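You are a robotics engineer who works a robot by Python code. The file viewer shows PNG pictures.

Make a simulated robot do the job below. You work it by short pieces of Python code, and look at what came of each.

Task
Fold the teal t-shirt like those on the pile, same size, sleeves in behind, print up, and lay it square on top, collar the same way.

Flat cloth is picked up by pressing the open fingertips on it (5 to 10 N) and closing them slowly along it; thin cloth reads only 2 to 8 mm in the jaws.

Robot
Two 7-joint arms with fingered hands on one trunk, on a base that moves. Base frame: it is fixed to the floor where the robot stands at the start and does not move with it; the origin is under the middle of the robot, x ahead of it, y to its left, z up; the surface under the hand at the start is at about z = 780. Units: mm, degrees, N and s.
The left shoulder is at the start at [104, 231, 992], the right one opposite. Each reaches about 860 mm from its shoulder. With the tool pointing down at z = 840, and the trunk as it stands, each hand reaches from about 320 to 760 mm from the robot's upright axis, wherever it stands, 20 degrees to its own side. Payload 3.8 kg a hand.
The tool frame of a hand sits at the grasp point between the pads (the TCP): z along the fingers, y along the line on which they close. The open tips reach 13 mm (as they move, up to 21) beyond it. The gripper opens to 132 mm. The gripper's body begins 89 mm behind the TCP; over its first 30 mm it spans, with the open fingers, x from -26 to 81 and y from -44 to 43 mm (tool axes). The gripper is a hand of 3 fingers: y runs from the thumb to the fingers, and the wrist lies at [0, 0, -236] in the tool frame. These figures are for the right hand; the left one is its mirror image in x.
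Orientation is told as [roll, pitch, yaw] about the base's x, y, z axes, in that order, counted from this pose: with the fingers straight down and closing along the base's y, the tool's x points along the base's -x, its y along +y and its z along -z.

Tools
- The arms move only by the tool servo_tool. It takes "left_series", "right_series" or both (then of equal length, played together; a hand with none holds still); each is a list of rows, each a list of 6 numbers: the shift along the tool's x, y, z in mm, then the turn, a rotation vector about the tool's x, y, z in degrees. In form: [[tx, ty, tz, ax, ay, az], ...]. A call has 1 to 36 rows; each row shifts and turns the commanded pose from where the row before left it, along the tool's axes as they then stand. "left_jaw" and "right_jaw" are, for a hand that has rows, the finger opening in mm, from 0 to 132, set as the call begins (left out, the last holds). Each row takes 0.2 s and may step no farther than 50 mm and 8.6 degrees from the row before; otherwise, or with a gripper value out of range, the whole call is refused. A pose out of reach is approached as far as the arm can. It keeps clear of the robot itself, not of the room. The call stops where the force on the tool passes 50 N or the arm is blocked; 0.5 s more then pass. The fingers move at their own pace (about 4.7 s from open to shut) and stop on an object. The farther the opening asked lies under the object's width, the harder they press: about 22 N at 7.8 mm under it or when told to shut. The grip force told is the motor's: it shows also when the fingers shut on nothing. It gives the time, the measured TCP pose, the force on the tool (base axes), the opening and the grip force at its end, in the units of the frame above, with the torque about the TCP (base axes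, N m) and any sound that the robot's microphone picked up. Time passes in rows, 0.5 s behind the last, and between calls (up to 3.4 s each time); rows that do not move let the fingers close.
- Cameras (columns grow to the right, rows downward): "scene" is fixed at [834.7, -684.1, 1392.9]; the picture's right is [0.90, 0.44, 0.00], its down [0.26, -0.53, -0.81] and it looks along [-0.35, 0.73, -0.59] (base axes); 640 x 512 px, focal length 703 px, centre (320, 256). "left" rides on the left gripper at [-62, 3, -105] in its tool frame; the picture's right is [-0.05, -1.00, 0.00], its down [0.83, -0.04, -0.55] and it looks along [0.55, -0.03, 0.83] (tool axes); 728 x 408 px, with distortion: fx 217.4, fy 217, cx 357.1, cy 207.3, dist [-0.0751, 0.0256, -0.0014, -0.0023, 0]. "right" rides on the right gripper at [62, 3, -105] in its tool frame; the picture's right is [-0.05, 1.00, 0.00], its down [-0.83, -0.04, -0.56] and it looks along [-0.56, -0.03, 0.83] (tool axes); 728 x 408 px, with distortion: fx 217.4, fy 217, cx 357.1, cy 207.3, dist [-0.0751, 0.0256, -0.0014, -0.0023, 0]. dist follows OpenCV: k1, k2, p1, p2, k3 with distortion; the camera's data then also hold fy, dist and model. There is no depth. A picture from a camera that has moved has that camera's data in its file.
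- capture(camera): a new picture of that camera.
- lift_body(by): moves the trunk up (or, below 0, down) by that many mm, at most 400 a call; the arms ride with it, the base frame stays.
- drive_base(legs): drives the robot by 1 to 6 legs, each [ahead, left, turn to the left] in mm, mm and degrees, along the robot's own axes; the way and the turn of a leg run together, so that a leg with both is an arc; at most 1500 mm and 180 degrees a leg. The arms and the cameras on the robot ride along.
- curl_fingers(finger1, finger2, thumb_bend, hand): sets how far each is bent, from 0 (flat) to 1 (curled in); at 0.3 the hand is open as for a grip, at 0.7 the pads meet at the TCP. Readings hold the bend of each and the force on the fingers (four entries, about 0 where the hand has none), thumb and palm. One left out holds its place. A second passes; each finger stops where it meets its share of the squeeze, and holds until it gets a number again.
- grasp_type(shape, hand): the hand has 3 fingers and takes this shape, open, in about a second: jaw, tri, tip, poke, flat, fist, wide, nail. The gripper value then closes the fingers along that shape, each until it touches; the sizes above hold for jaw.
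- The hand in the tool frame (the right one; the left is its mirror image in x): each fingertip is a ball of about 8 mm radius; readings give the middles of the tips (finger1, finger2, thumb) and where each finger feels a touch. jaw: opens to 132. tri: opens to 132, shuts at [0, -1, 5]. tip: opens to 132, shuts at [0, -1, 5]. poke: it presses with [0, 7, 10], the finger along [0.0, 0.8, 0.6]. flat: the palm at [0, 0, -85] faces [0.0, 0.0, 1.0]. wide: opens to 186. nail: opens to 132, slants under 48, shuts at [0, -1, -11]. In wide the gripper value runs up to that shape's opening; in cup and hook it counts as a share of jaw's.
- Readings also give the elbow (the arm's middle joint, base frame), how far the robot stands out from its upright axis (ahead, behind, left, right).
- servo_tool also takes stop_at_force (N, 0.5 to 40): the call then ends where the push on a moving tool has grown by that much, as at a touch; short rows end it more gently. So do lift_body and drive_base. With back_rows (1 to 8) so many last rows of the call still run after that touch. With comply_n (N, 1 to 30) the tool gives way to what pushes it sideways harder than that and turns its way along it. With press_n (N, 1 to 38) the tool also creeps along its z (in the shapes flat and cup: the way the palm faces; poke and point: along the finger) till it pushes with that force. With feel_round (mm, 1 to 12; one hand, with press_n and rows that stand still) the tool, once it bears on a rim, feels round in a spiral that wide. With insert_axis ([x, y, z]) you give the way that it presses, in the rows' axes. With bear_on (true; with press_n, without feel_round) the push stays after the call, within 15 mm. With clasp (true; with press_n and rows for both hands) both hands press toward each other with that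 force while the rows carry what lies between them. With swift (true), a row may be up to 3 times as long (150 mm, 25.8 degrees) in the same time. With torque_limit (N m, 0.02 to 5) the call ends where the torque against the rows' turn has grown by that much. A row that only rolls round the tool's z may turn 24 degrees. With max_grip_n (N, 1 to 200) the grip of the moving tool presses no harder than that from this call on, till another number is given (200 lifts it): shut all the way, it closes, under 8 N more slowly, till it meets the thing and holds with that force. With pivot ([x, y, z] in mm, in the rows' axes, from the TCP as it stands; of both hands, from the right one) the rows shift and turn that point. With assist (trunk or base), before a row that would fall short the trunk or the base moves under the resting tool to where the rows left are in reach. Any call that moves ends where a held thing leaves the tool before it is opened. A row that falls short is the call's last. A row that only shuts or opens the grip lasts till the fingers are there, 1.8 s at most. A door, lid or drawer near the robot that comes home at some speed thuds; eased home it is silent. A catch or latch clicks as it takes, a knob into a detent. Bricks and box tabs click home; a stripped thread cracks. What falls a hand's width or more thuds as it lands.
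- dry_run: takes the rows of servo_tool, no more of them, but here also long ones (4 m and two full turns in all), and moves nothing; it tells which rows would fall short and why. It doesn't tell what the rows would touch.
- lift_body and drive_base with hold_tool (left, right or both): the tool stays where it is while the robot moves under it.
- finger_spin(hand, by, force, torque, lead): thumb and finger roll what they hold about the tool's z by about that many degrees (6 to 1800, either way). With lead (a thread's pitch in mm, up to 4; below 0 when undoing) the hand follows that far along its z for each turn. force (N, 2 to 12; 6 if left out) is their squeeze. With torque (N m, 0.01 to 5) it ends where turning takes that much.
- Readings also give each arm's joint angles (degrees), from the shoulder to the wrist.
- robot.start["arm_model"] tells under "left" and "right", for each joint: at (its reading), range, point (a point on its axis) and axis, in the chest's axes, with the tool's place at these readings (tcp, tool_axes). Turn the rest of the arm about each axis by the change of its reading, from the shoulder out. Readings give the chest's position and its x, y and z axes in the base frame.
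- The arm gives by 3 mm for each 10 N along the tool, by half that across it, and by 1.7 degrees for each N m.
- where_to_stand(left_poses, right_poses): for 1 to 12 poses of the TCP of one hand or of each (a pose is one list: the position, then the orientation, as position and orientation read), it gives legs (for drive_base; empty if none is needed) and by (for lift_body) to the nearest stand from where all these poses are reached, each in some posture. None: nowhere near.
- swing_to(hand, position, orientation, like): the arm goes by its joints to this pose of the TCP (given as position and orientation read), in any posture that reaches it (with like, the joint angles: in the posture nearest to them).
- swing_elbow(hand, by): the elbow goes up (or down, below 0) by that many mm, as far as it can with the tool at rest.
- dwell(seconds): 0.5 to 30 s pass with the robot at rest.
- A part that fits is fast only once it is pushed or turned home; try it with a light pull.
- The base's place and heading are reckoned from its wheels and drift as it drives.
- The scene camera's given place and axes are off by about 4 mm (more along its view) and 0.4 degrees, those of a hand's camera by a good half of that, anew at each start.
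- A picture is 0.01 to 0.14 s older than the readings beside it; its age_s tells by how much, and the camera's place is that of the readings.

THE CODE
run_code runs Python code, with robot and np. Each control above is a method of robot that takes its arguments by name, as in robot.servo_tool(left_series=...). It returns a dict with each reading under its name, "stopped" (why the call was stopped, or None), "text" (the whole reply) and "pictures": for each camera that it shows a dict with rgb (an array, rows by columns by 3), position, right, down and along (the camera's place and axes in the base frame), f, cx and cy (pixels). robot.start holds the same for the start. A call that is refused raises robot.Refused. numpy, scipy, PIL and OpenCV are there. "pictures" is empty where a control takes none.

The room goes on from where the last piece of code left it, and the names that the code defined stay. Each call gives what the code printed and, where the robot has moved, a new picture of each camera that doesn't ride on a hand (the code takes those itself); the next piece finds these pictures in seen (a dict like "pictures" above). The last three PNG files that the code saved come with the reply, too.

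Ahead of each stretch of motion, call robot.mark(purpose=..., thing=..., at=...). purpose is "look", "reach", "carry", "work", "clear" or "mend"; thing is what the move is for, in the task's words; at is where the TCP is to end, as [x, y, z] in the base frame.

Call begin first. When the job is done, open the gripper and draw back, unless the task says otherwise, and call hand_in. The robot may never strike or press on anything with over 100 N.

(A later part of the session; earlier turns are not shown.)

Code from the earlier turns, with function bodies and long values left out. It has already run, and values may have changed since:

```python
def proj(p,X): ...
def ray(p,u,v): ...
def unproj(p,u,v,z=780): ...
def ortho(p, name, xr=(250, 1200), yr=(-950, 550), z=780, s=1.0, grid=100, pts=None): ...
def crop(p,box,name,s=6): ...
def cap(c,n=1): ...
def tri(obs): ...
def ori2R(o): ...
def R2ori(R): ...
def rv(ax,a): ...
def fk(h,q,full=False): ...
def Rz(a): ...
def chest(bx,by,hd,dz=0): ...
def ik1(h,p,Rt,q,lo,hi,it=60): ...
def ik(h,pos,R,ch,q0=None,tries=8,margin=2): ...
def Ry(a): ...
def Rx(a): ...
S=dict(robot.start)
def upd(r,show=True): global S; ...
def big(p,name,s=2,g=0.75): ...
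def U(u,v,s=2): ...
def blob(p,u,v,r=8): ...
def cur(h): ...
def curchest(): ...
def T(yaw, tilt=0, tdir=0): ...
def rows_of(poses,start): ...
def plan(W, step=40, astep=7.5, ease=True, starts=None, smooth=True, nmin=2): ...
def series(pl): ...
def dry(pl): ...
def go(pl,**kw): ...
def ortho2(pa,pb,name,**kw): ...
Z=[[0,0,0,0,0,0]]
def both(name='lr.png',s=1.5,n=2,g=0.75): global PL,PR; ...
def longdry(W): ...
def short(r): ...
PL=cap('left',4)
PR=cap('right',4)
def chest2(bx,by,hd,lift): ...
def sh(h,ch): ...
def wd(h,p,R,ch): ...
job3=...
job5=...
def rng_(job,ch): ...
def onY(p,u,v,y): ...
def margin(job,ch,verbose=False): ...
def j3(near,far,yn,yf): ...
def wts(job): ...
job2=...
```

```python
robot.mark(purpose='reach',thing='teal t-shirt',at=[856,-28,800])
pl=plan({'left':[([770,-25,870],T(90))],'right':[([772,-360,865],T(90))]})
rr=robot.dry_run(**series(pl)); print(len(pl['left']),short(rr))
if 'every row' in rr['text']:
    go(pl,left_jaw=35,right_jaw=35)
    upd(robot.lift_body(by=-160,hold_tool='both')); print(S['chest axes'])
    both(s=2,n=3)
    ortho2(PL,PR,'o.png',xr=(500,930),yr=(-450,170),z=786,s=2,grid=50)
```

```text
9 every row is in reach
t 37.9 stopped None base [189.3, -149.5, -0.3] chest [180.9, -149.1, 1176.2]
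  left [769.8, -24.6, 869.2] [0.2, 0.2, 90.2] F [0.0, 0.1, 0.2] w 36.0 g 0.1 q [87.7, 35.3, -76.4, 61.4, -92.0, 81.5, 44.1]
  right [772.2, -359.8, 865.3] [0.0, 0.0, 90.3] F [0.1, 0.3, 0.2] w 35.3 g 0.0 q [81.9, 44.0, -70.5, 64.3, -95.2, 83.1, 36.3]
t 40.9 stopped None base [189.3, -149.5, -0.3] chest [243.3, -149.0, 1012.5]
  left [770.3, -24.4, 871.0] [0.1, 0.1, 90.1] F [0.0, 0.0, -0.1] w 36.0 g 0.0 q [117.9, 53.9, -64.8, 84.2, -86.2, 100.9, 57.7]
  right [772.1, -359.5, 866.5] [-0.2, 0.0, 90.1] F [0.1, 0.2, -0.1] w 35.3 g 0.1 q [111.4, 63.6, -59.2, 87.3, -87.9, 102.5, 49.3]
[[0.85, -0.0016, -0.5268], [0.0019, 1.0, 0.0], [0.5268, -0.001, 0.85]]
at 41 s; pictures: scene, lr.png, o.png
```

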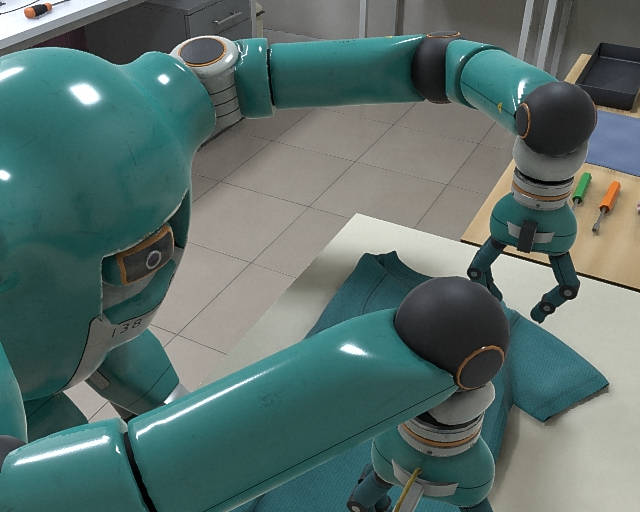

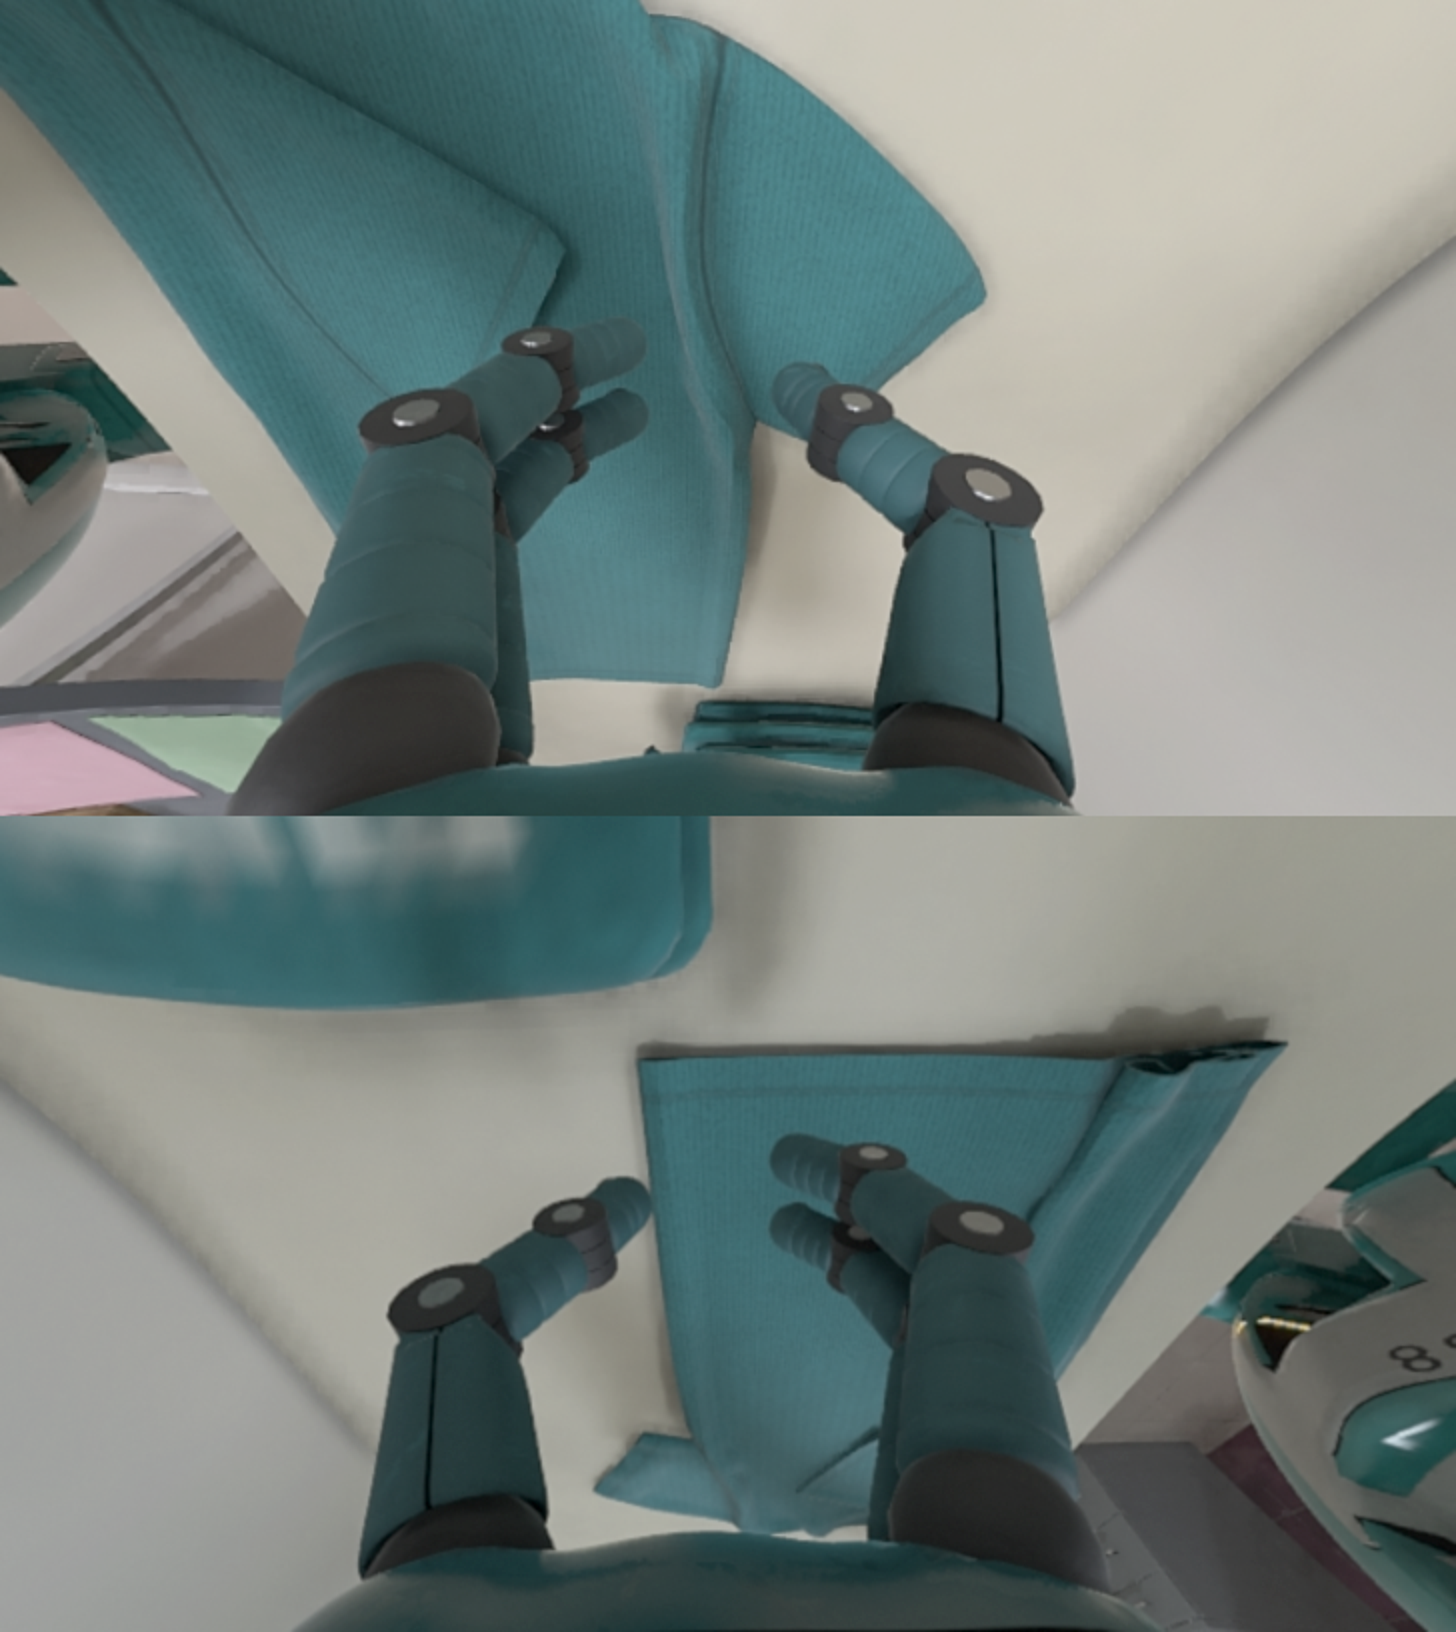

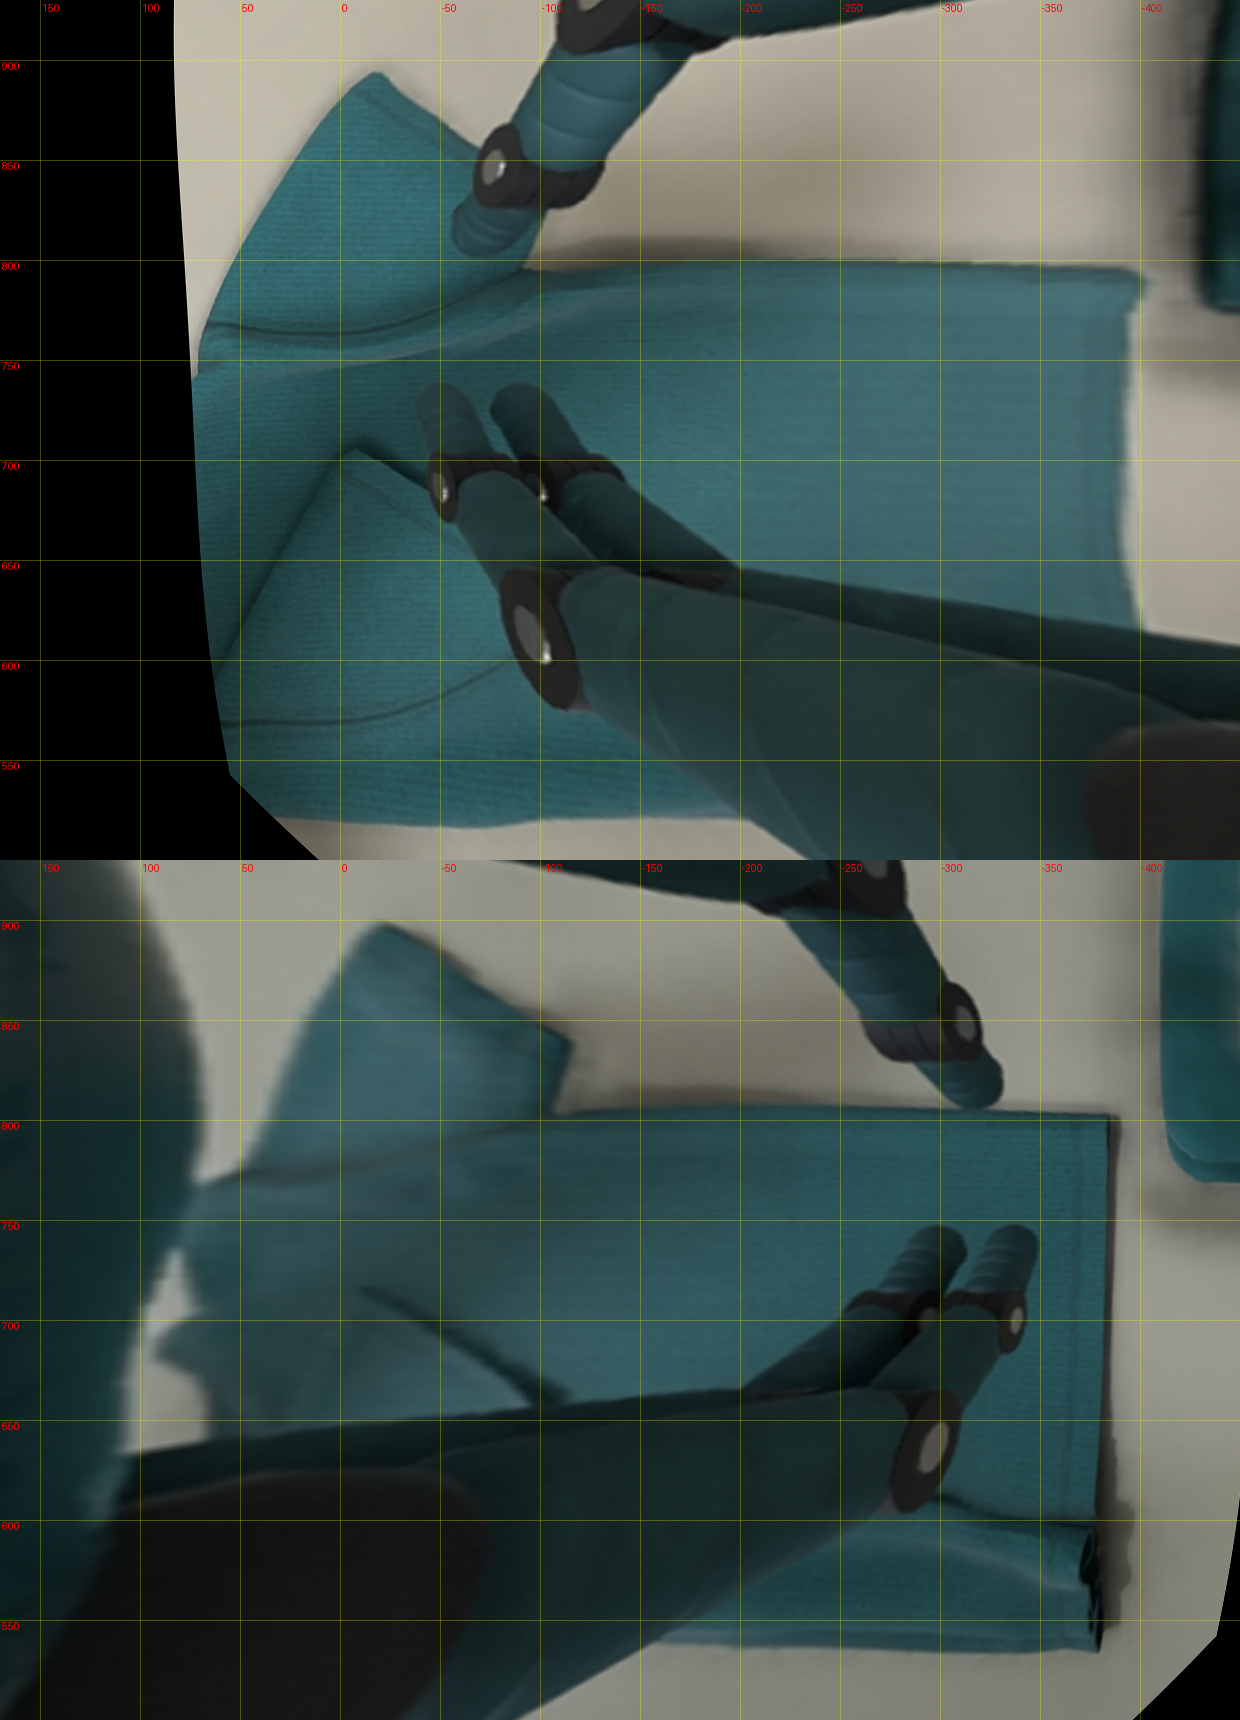

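```python
pl=plan({'left':[([850,-22,835],T(90)),([858,-22,803],T(90))],'right':[([781,-362,835],T(90)),([782,-363,806],T(90))]},step=28)
rr=robot.dry_run(**series(pl)); print(len(pl['left']),short(rr))
if 'every row' in rr['text']:
    go(pl,right_jaw=28)
    upd(robot.servo_tool(left_series=Z*5,right_series=Z*5,press_n=8))
    both('a.png',s=1.5)
```

```text
7 every row is in reach
t 42.8 stopped None base [189.3, -149.5, -0.3] chest [243.3, -149.0, 1012.6]
  left [858.6, -21.9, 800.9] [0.0, 0.1, 90.1] F [-0.2, 0.1, 0.3] w 36.0 g 0.0 q [116.2, 41.2, -69.0, 54.8, -92.9, 94.0, 39.2]
  right [782.0, -363.2, 804.2] [0.3, 0.2, 90.2] F [0.1, 0.4, 0.0] w 27.9 g 0.1 q [105.9, 62.0, -61.2, 85.8, -91.8, 96.8, 47.3]
t 44.3 stopped None base [189.3, -149.5, -0.3] chest [242.2, -149.2, 1012.8]
  left [857.6, -22.3, 796.7] [-0.3, 0.3, 90.1] F [1.3, -0.1, 8.6] w 33.5 g 0.1 q [115.6, 41.4, -69.0, 55.5, -93.1, 93.2, 39.6]
  right [781.8, -363.3, 798.9] [0.3, 0.2, 90.2] F [-0.3, -0.6, 8.9] w 27.9 g 0.1 q [105.3, 61.8, -61.4, 85.6, -92.2, 96.2, 47.1]
at 44 s; pictures: scene, a.png
```

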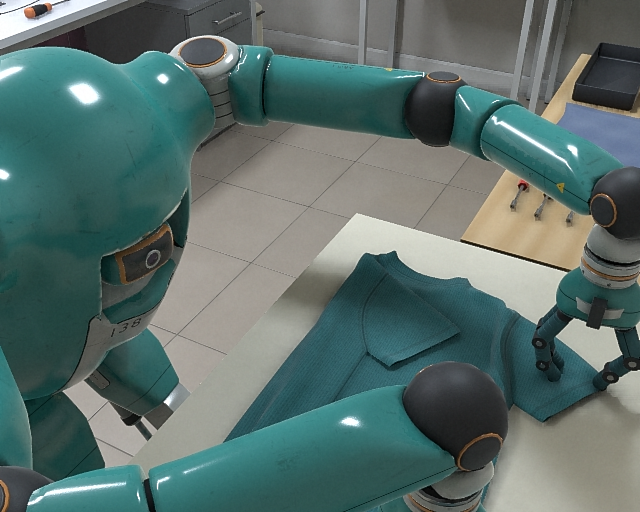

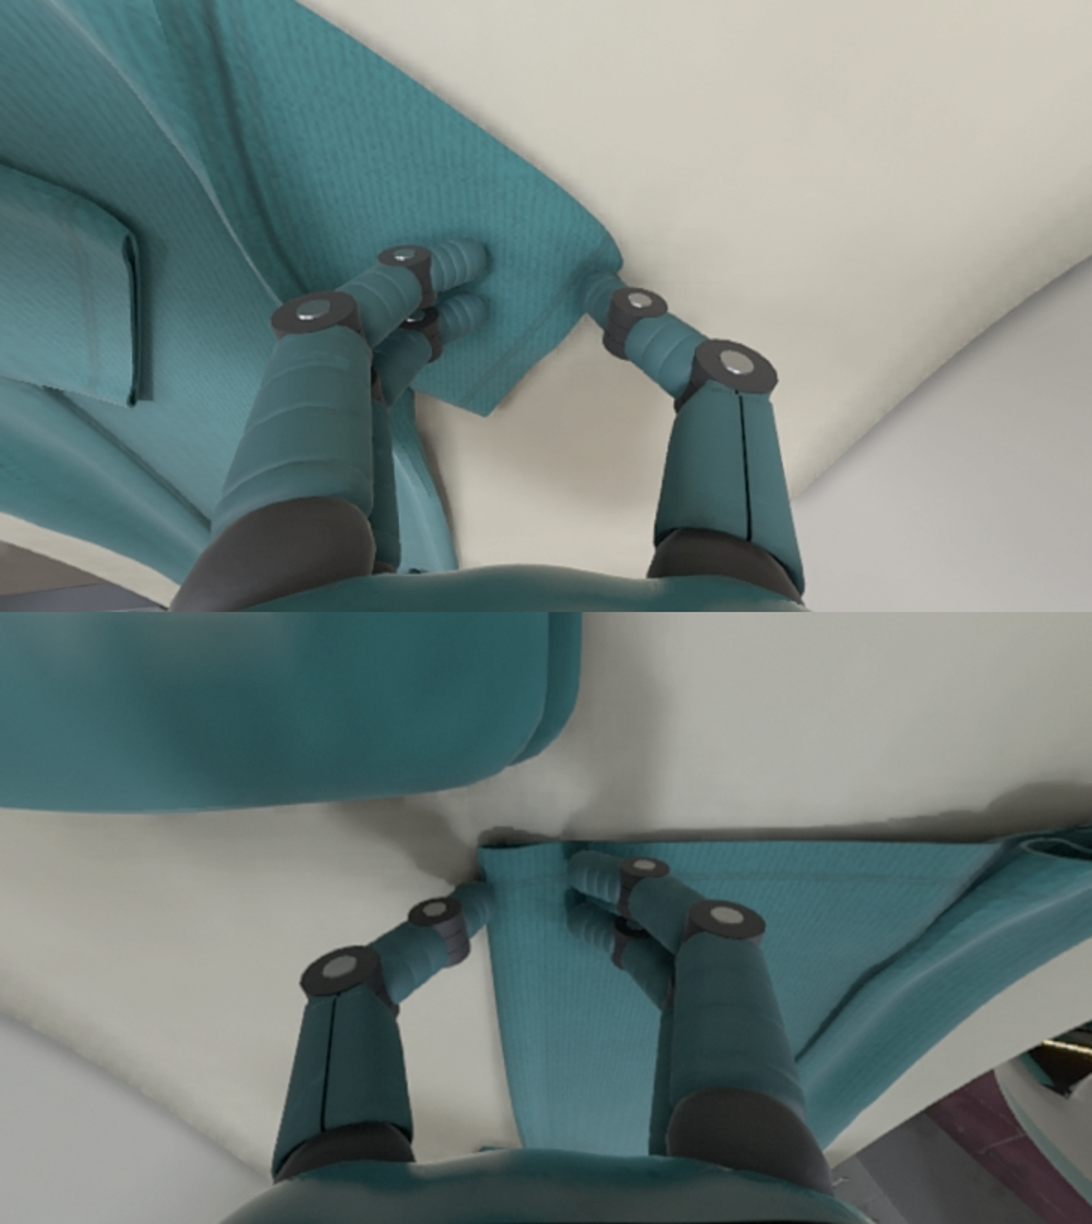

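```python
robot.mark(purpose='work',thing='teal t-shirt',at=[858,-22,797])
upd(robot.servo_tool(left_series=Z*8,right_series=Z*8,press_n=8,left_jaw=0,right_jaw=0))
both(s=2)
PS=cap('scene',2); ortho(PS,'o.png',xr=(480,930),yr=(-450,170),z=785,s=2,grid=50);
```

```text
t 48.1 stopped None base [189.3, -149.5, -0.3] chest [242.2, -149.2, 1012.8]
  left [857.6, -22.5, 796.9] [-0.3, 0.3, 90.1] F [0.8, -0.6, 7.5] w 0.0 g 21.7 q [115.6, 41.4, -69.0, 55.5, -93.1, 93.2, 39.6]
  right [781.3, -362.5, 798.9] [0.1, 0.1, 90.2] F [-1.1, 0.2, 8.3] w 0.0 g 21.8 q [105.3, 61.9, -61.3, 85.9, -92.2, 96.0, 47.3]
at 49 s; pictures: scene, lr.png, o.png
```

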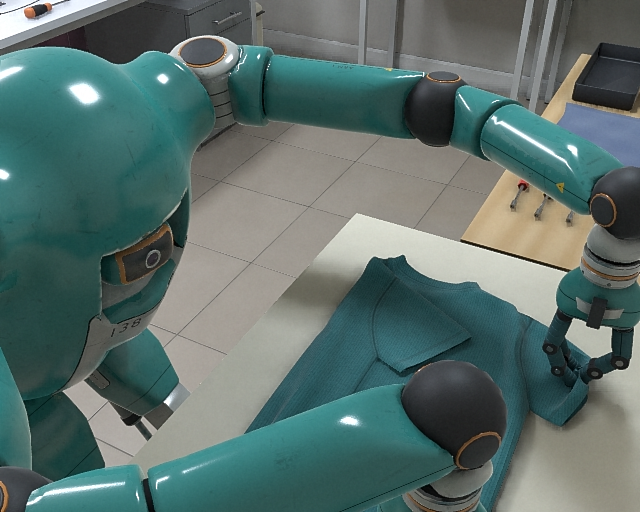

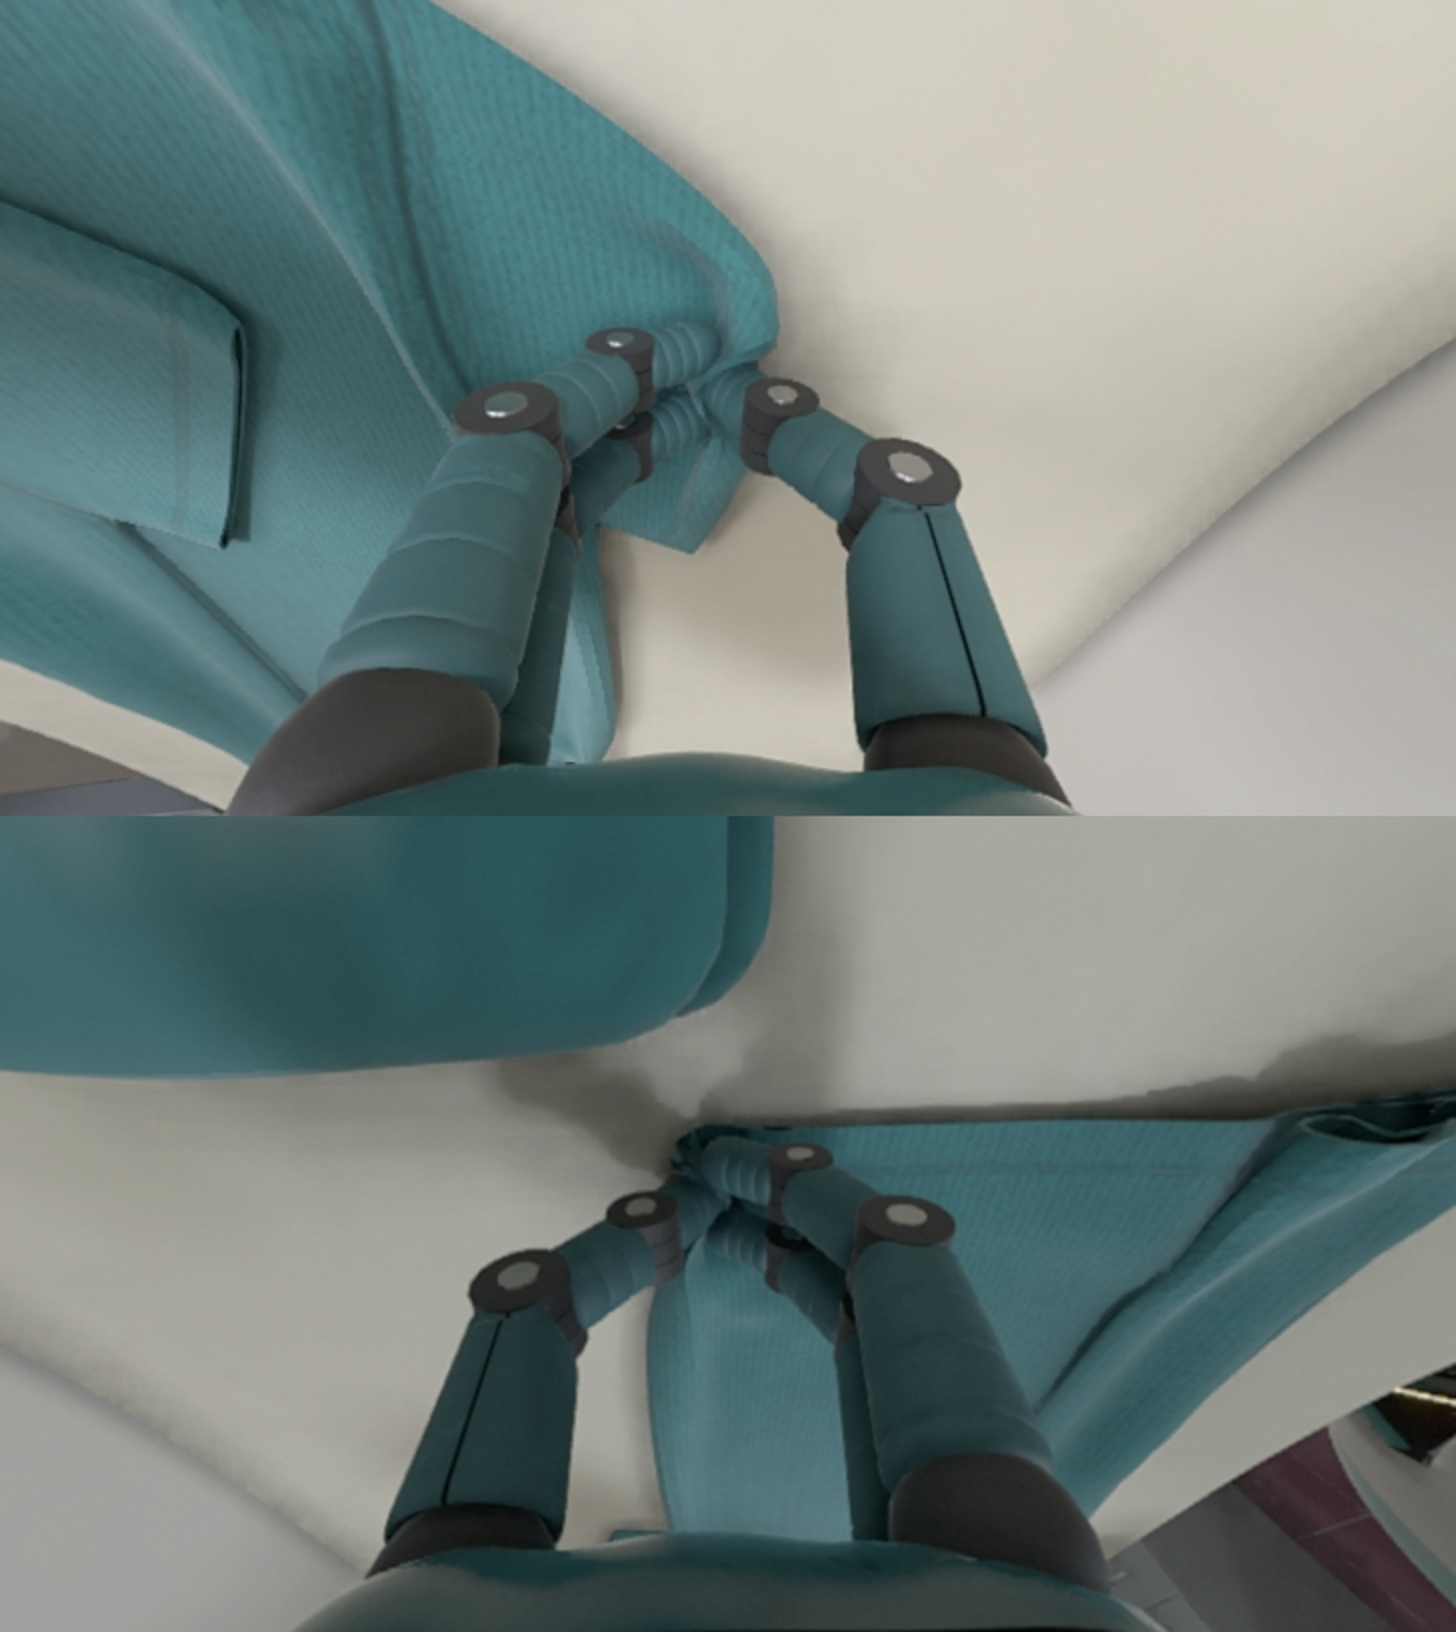

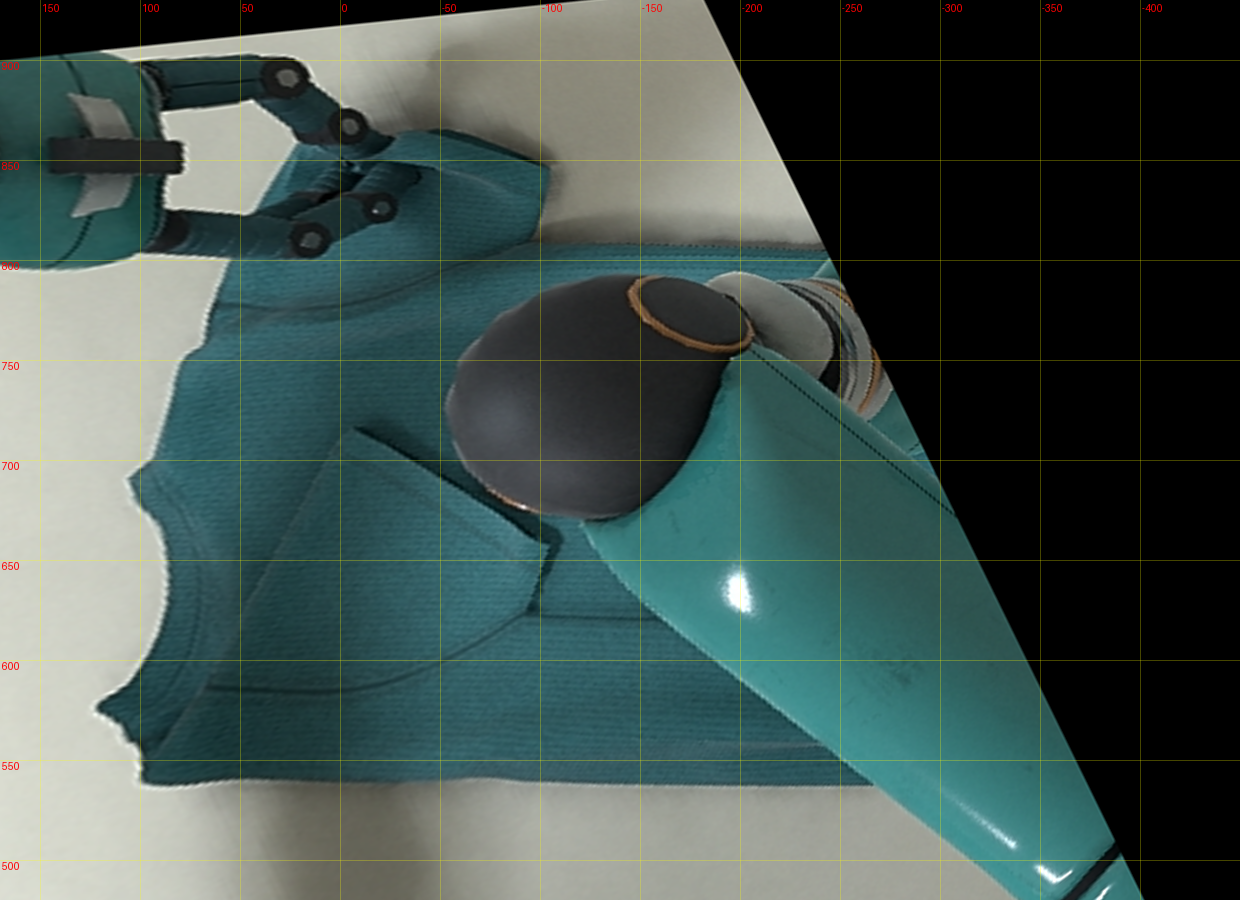

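```python
def series(pl,dz=0):
    return {h+'_series':rows_of(pl[h],(cur(h)[0]+np.array([0,0,dz]),cur(h)[1])) for h in pl}
def go(pl,dz=0,**kw): return upd(robot.servo_tool(**series(pl,dz),**kw))
W={'left':[],'right':[]}
for a in (20,45,70,95,120,145,165):
    c=np.cos(np.radians(a));s=np.sin(np.radians(a));f=a/165
    W['left'].append(([745+113*c,-23,797+100*s+4*f],T(90,12*f,0)))
    W['right'].append(([751+30*c,-362.5,799+32*s+8*f],T(90,25*f,0)))
print([np.round(w[0]) for w in W['left']],[np.round(w[0]) for w in W['right']])
pl=plan(W,step=22)
rr=robot.dry_run(**series(pl,-5)); print(len(pl['left']),short(rr))
if 'every row' in rr['text']:
    robot.mark(purpose='work',thing='teal t-shirt',at=[632,-23,820])
    go(pl,dz=-5)
    both(s=2)
    PS=cap('scene',2); ortho(PS,'o.png',xr=(480,930),yr=(-450,170),z=785,s=2,grid=50);
```

```text
[array([851., -23., 832.]), array([825., -23., 869.]), array([784., -23., 893.]), array([735., -23., 899.]), array([688., -23., 887.]), array([652., -23., 858.]), array([636., -23., 827.])] [array([ 779., -362.,  811.]), array([ 772., -362.,  824.]), array([ 761., -362.,  832.]), array([ 748., -362.,  835.]), array([ 736., -362.,  833.]), array([ 726., -362.,  824.]), array([ 722., -362.,  815.])]
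16 every row is in reach
t 54.6 stopped None base [189.3, -149.5, -0.3] chest [243.1, -149.2, 1013.5]
  left [635.6, -22.3, 828.0] [-11.1, -0.3, 89.8] F [0.3, -0.4, -0.1] w 0.0 g 21.5 q [110.8, 66.1, -64.0, 128.9, -94.0, 93.7, 87.8]
  right [722.6, -363.3, 816.3] [-24.6, -0.1, 89.9] F [-0.1, 0.7, 0.0] w 0.0 g 21.1 q [97.0, 78.5, -57.2, 125.4, -110.4, 83.9, 71.2]
at 56 s; pictures: scene, lr.png, o.png
```

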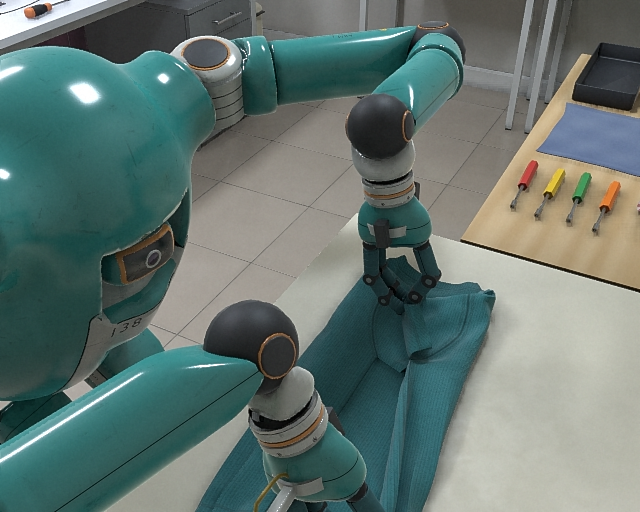

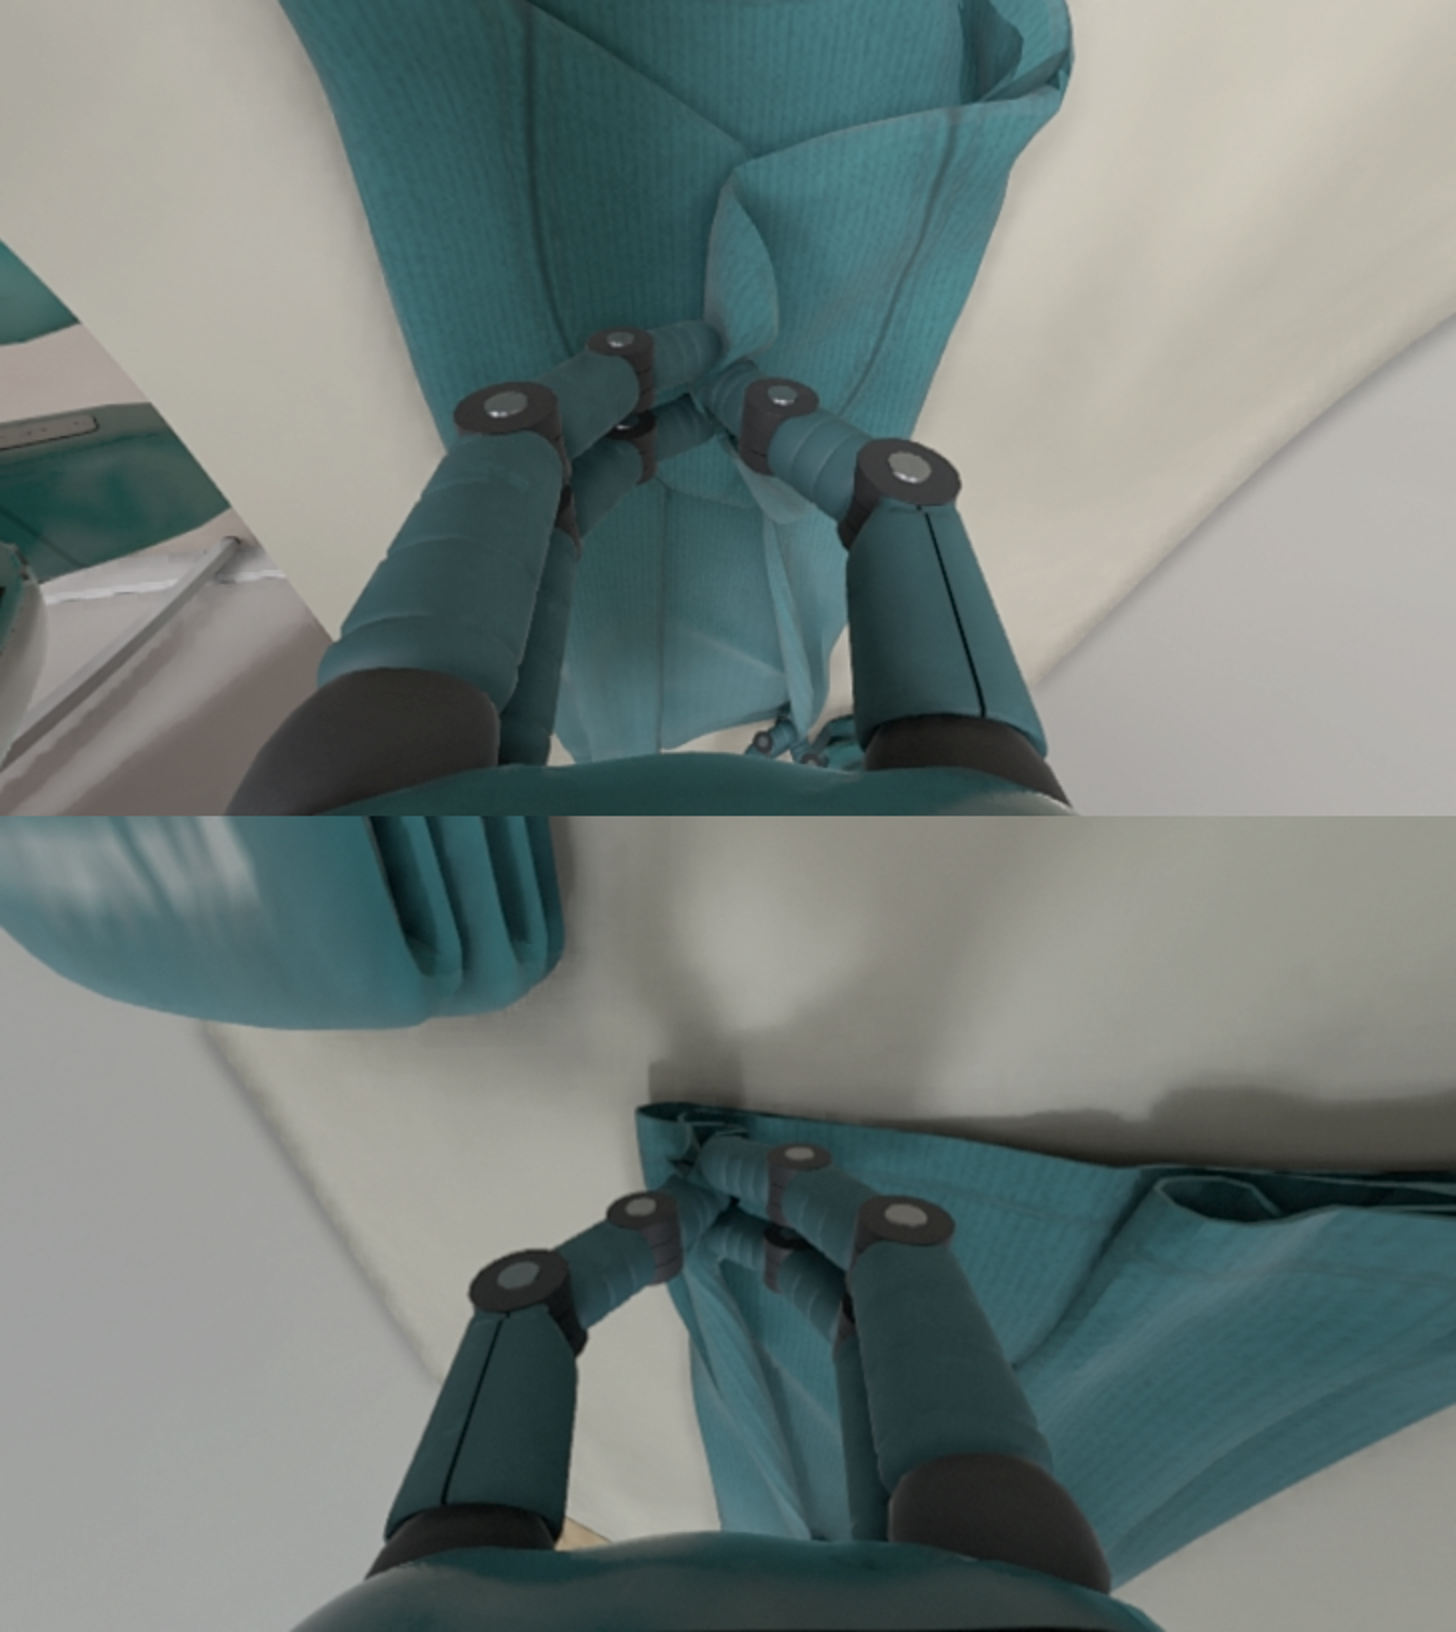

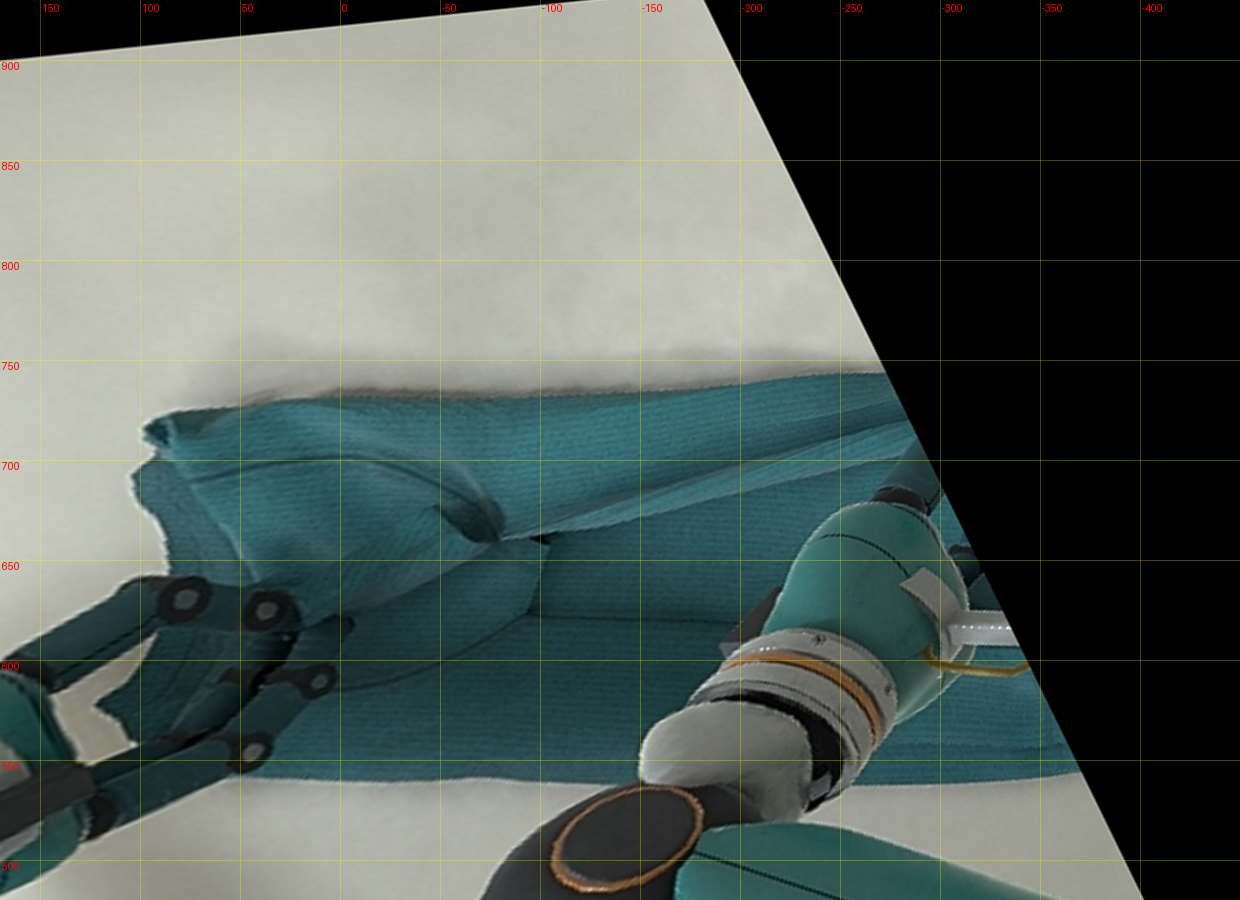

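```python
pl=plan({'left':[([648,-25,822],T(90,14,0)),([648,-25,813],T(90,16,0))],'right':[([713,-362,814],T(90,28,0)),([708,-361,809],T(90,30,0))]},step=7,ease=False)
rr=robot.dry_run(**series(pl)); print(len(pl['left']),short(rr))
if 'every row' in rr['text']:
    go(pl)
    both(s=2)
    PS=cap('scene',2); ortho(PS,'o.png',xr=(480,930),yr=(-450,170),z=785,s=2,grid=50);
    ortho(PR,'o2.png',xr=(480,830),yr=(-450,-50),z=790,s=2.5,grid=50);
```

```text
4 every row is in reach
t 57.2 stopped None base [189.3, -149.5, -0.3] chest [243.0, -149.1, 1013.5]
  left [648.8, -24.6, 813.7] [-16.3, 0.1, 90.3] F [0.1, -0.3, 0.5] w 0.0 g 21.8 q [108.8, 65.6, -65.6, 130.7, -102.1, 92.1, 90.0]
  right [708.0, -360.1, 808.8] [-30.3, -0.1, 89.8] F [0.0, 0.5, 0.0] w 0.0 g 21.7 q [93.9, 80.1, -57.6, 133.1, -118.9, 82.6, 77.9]
at 57 s; pictures: scene, lr.png, o.png, o2.png
```

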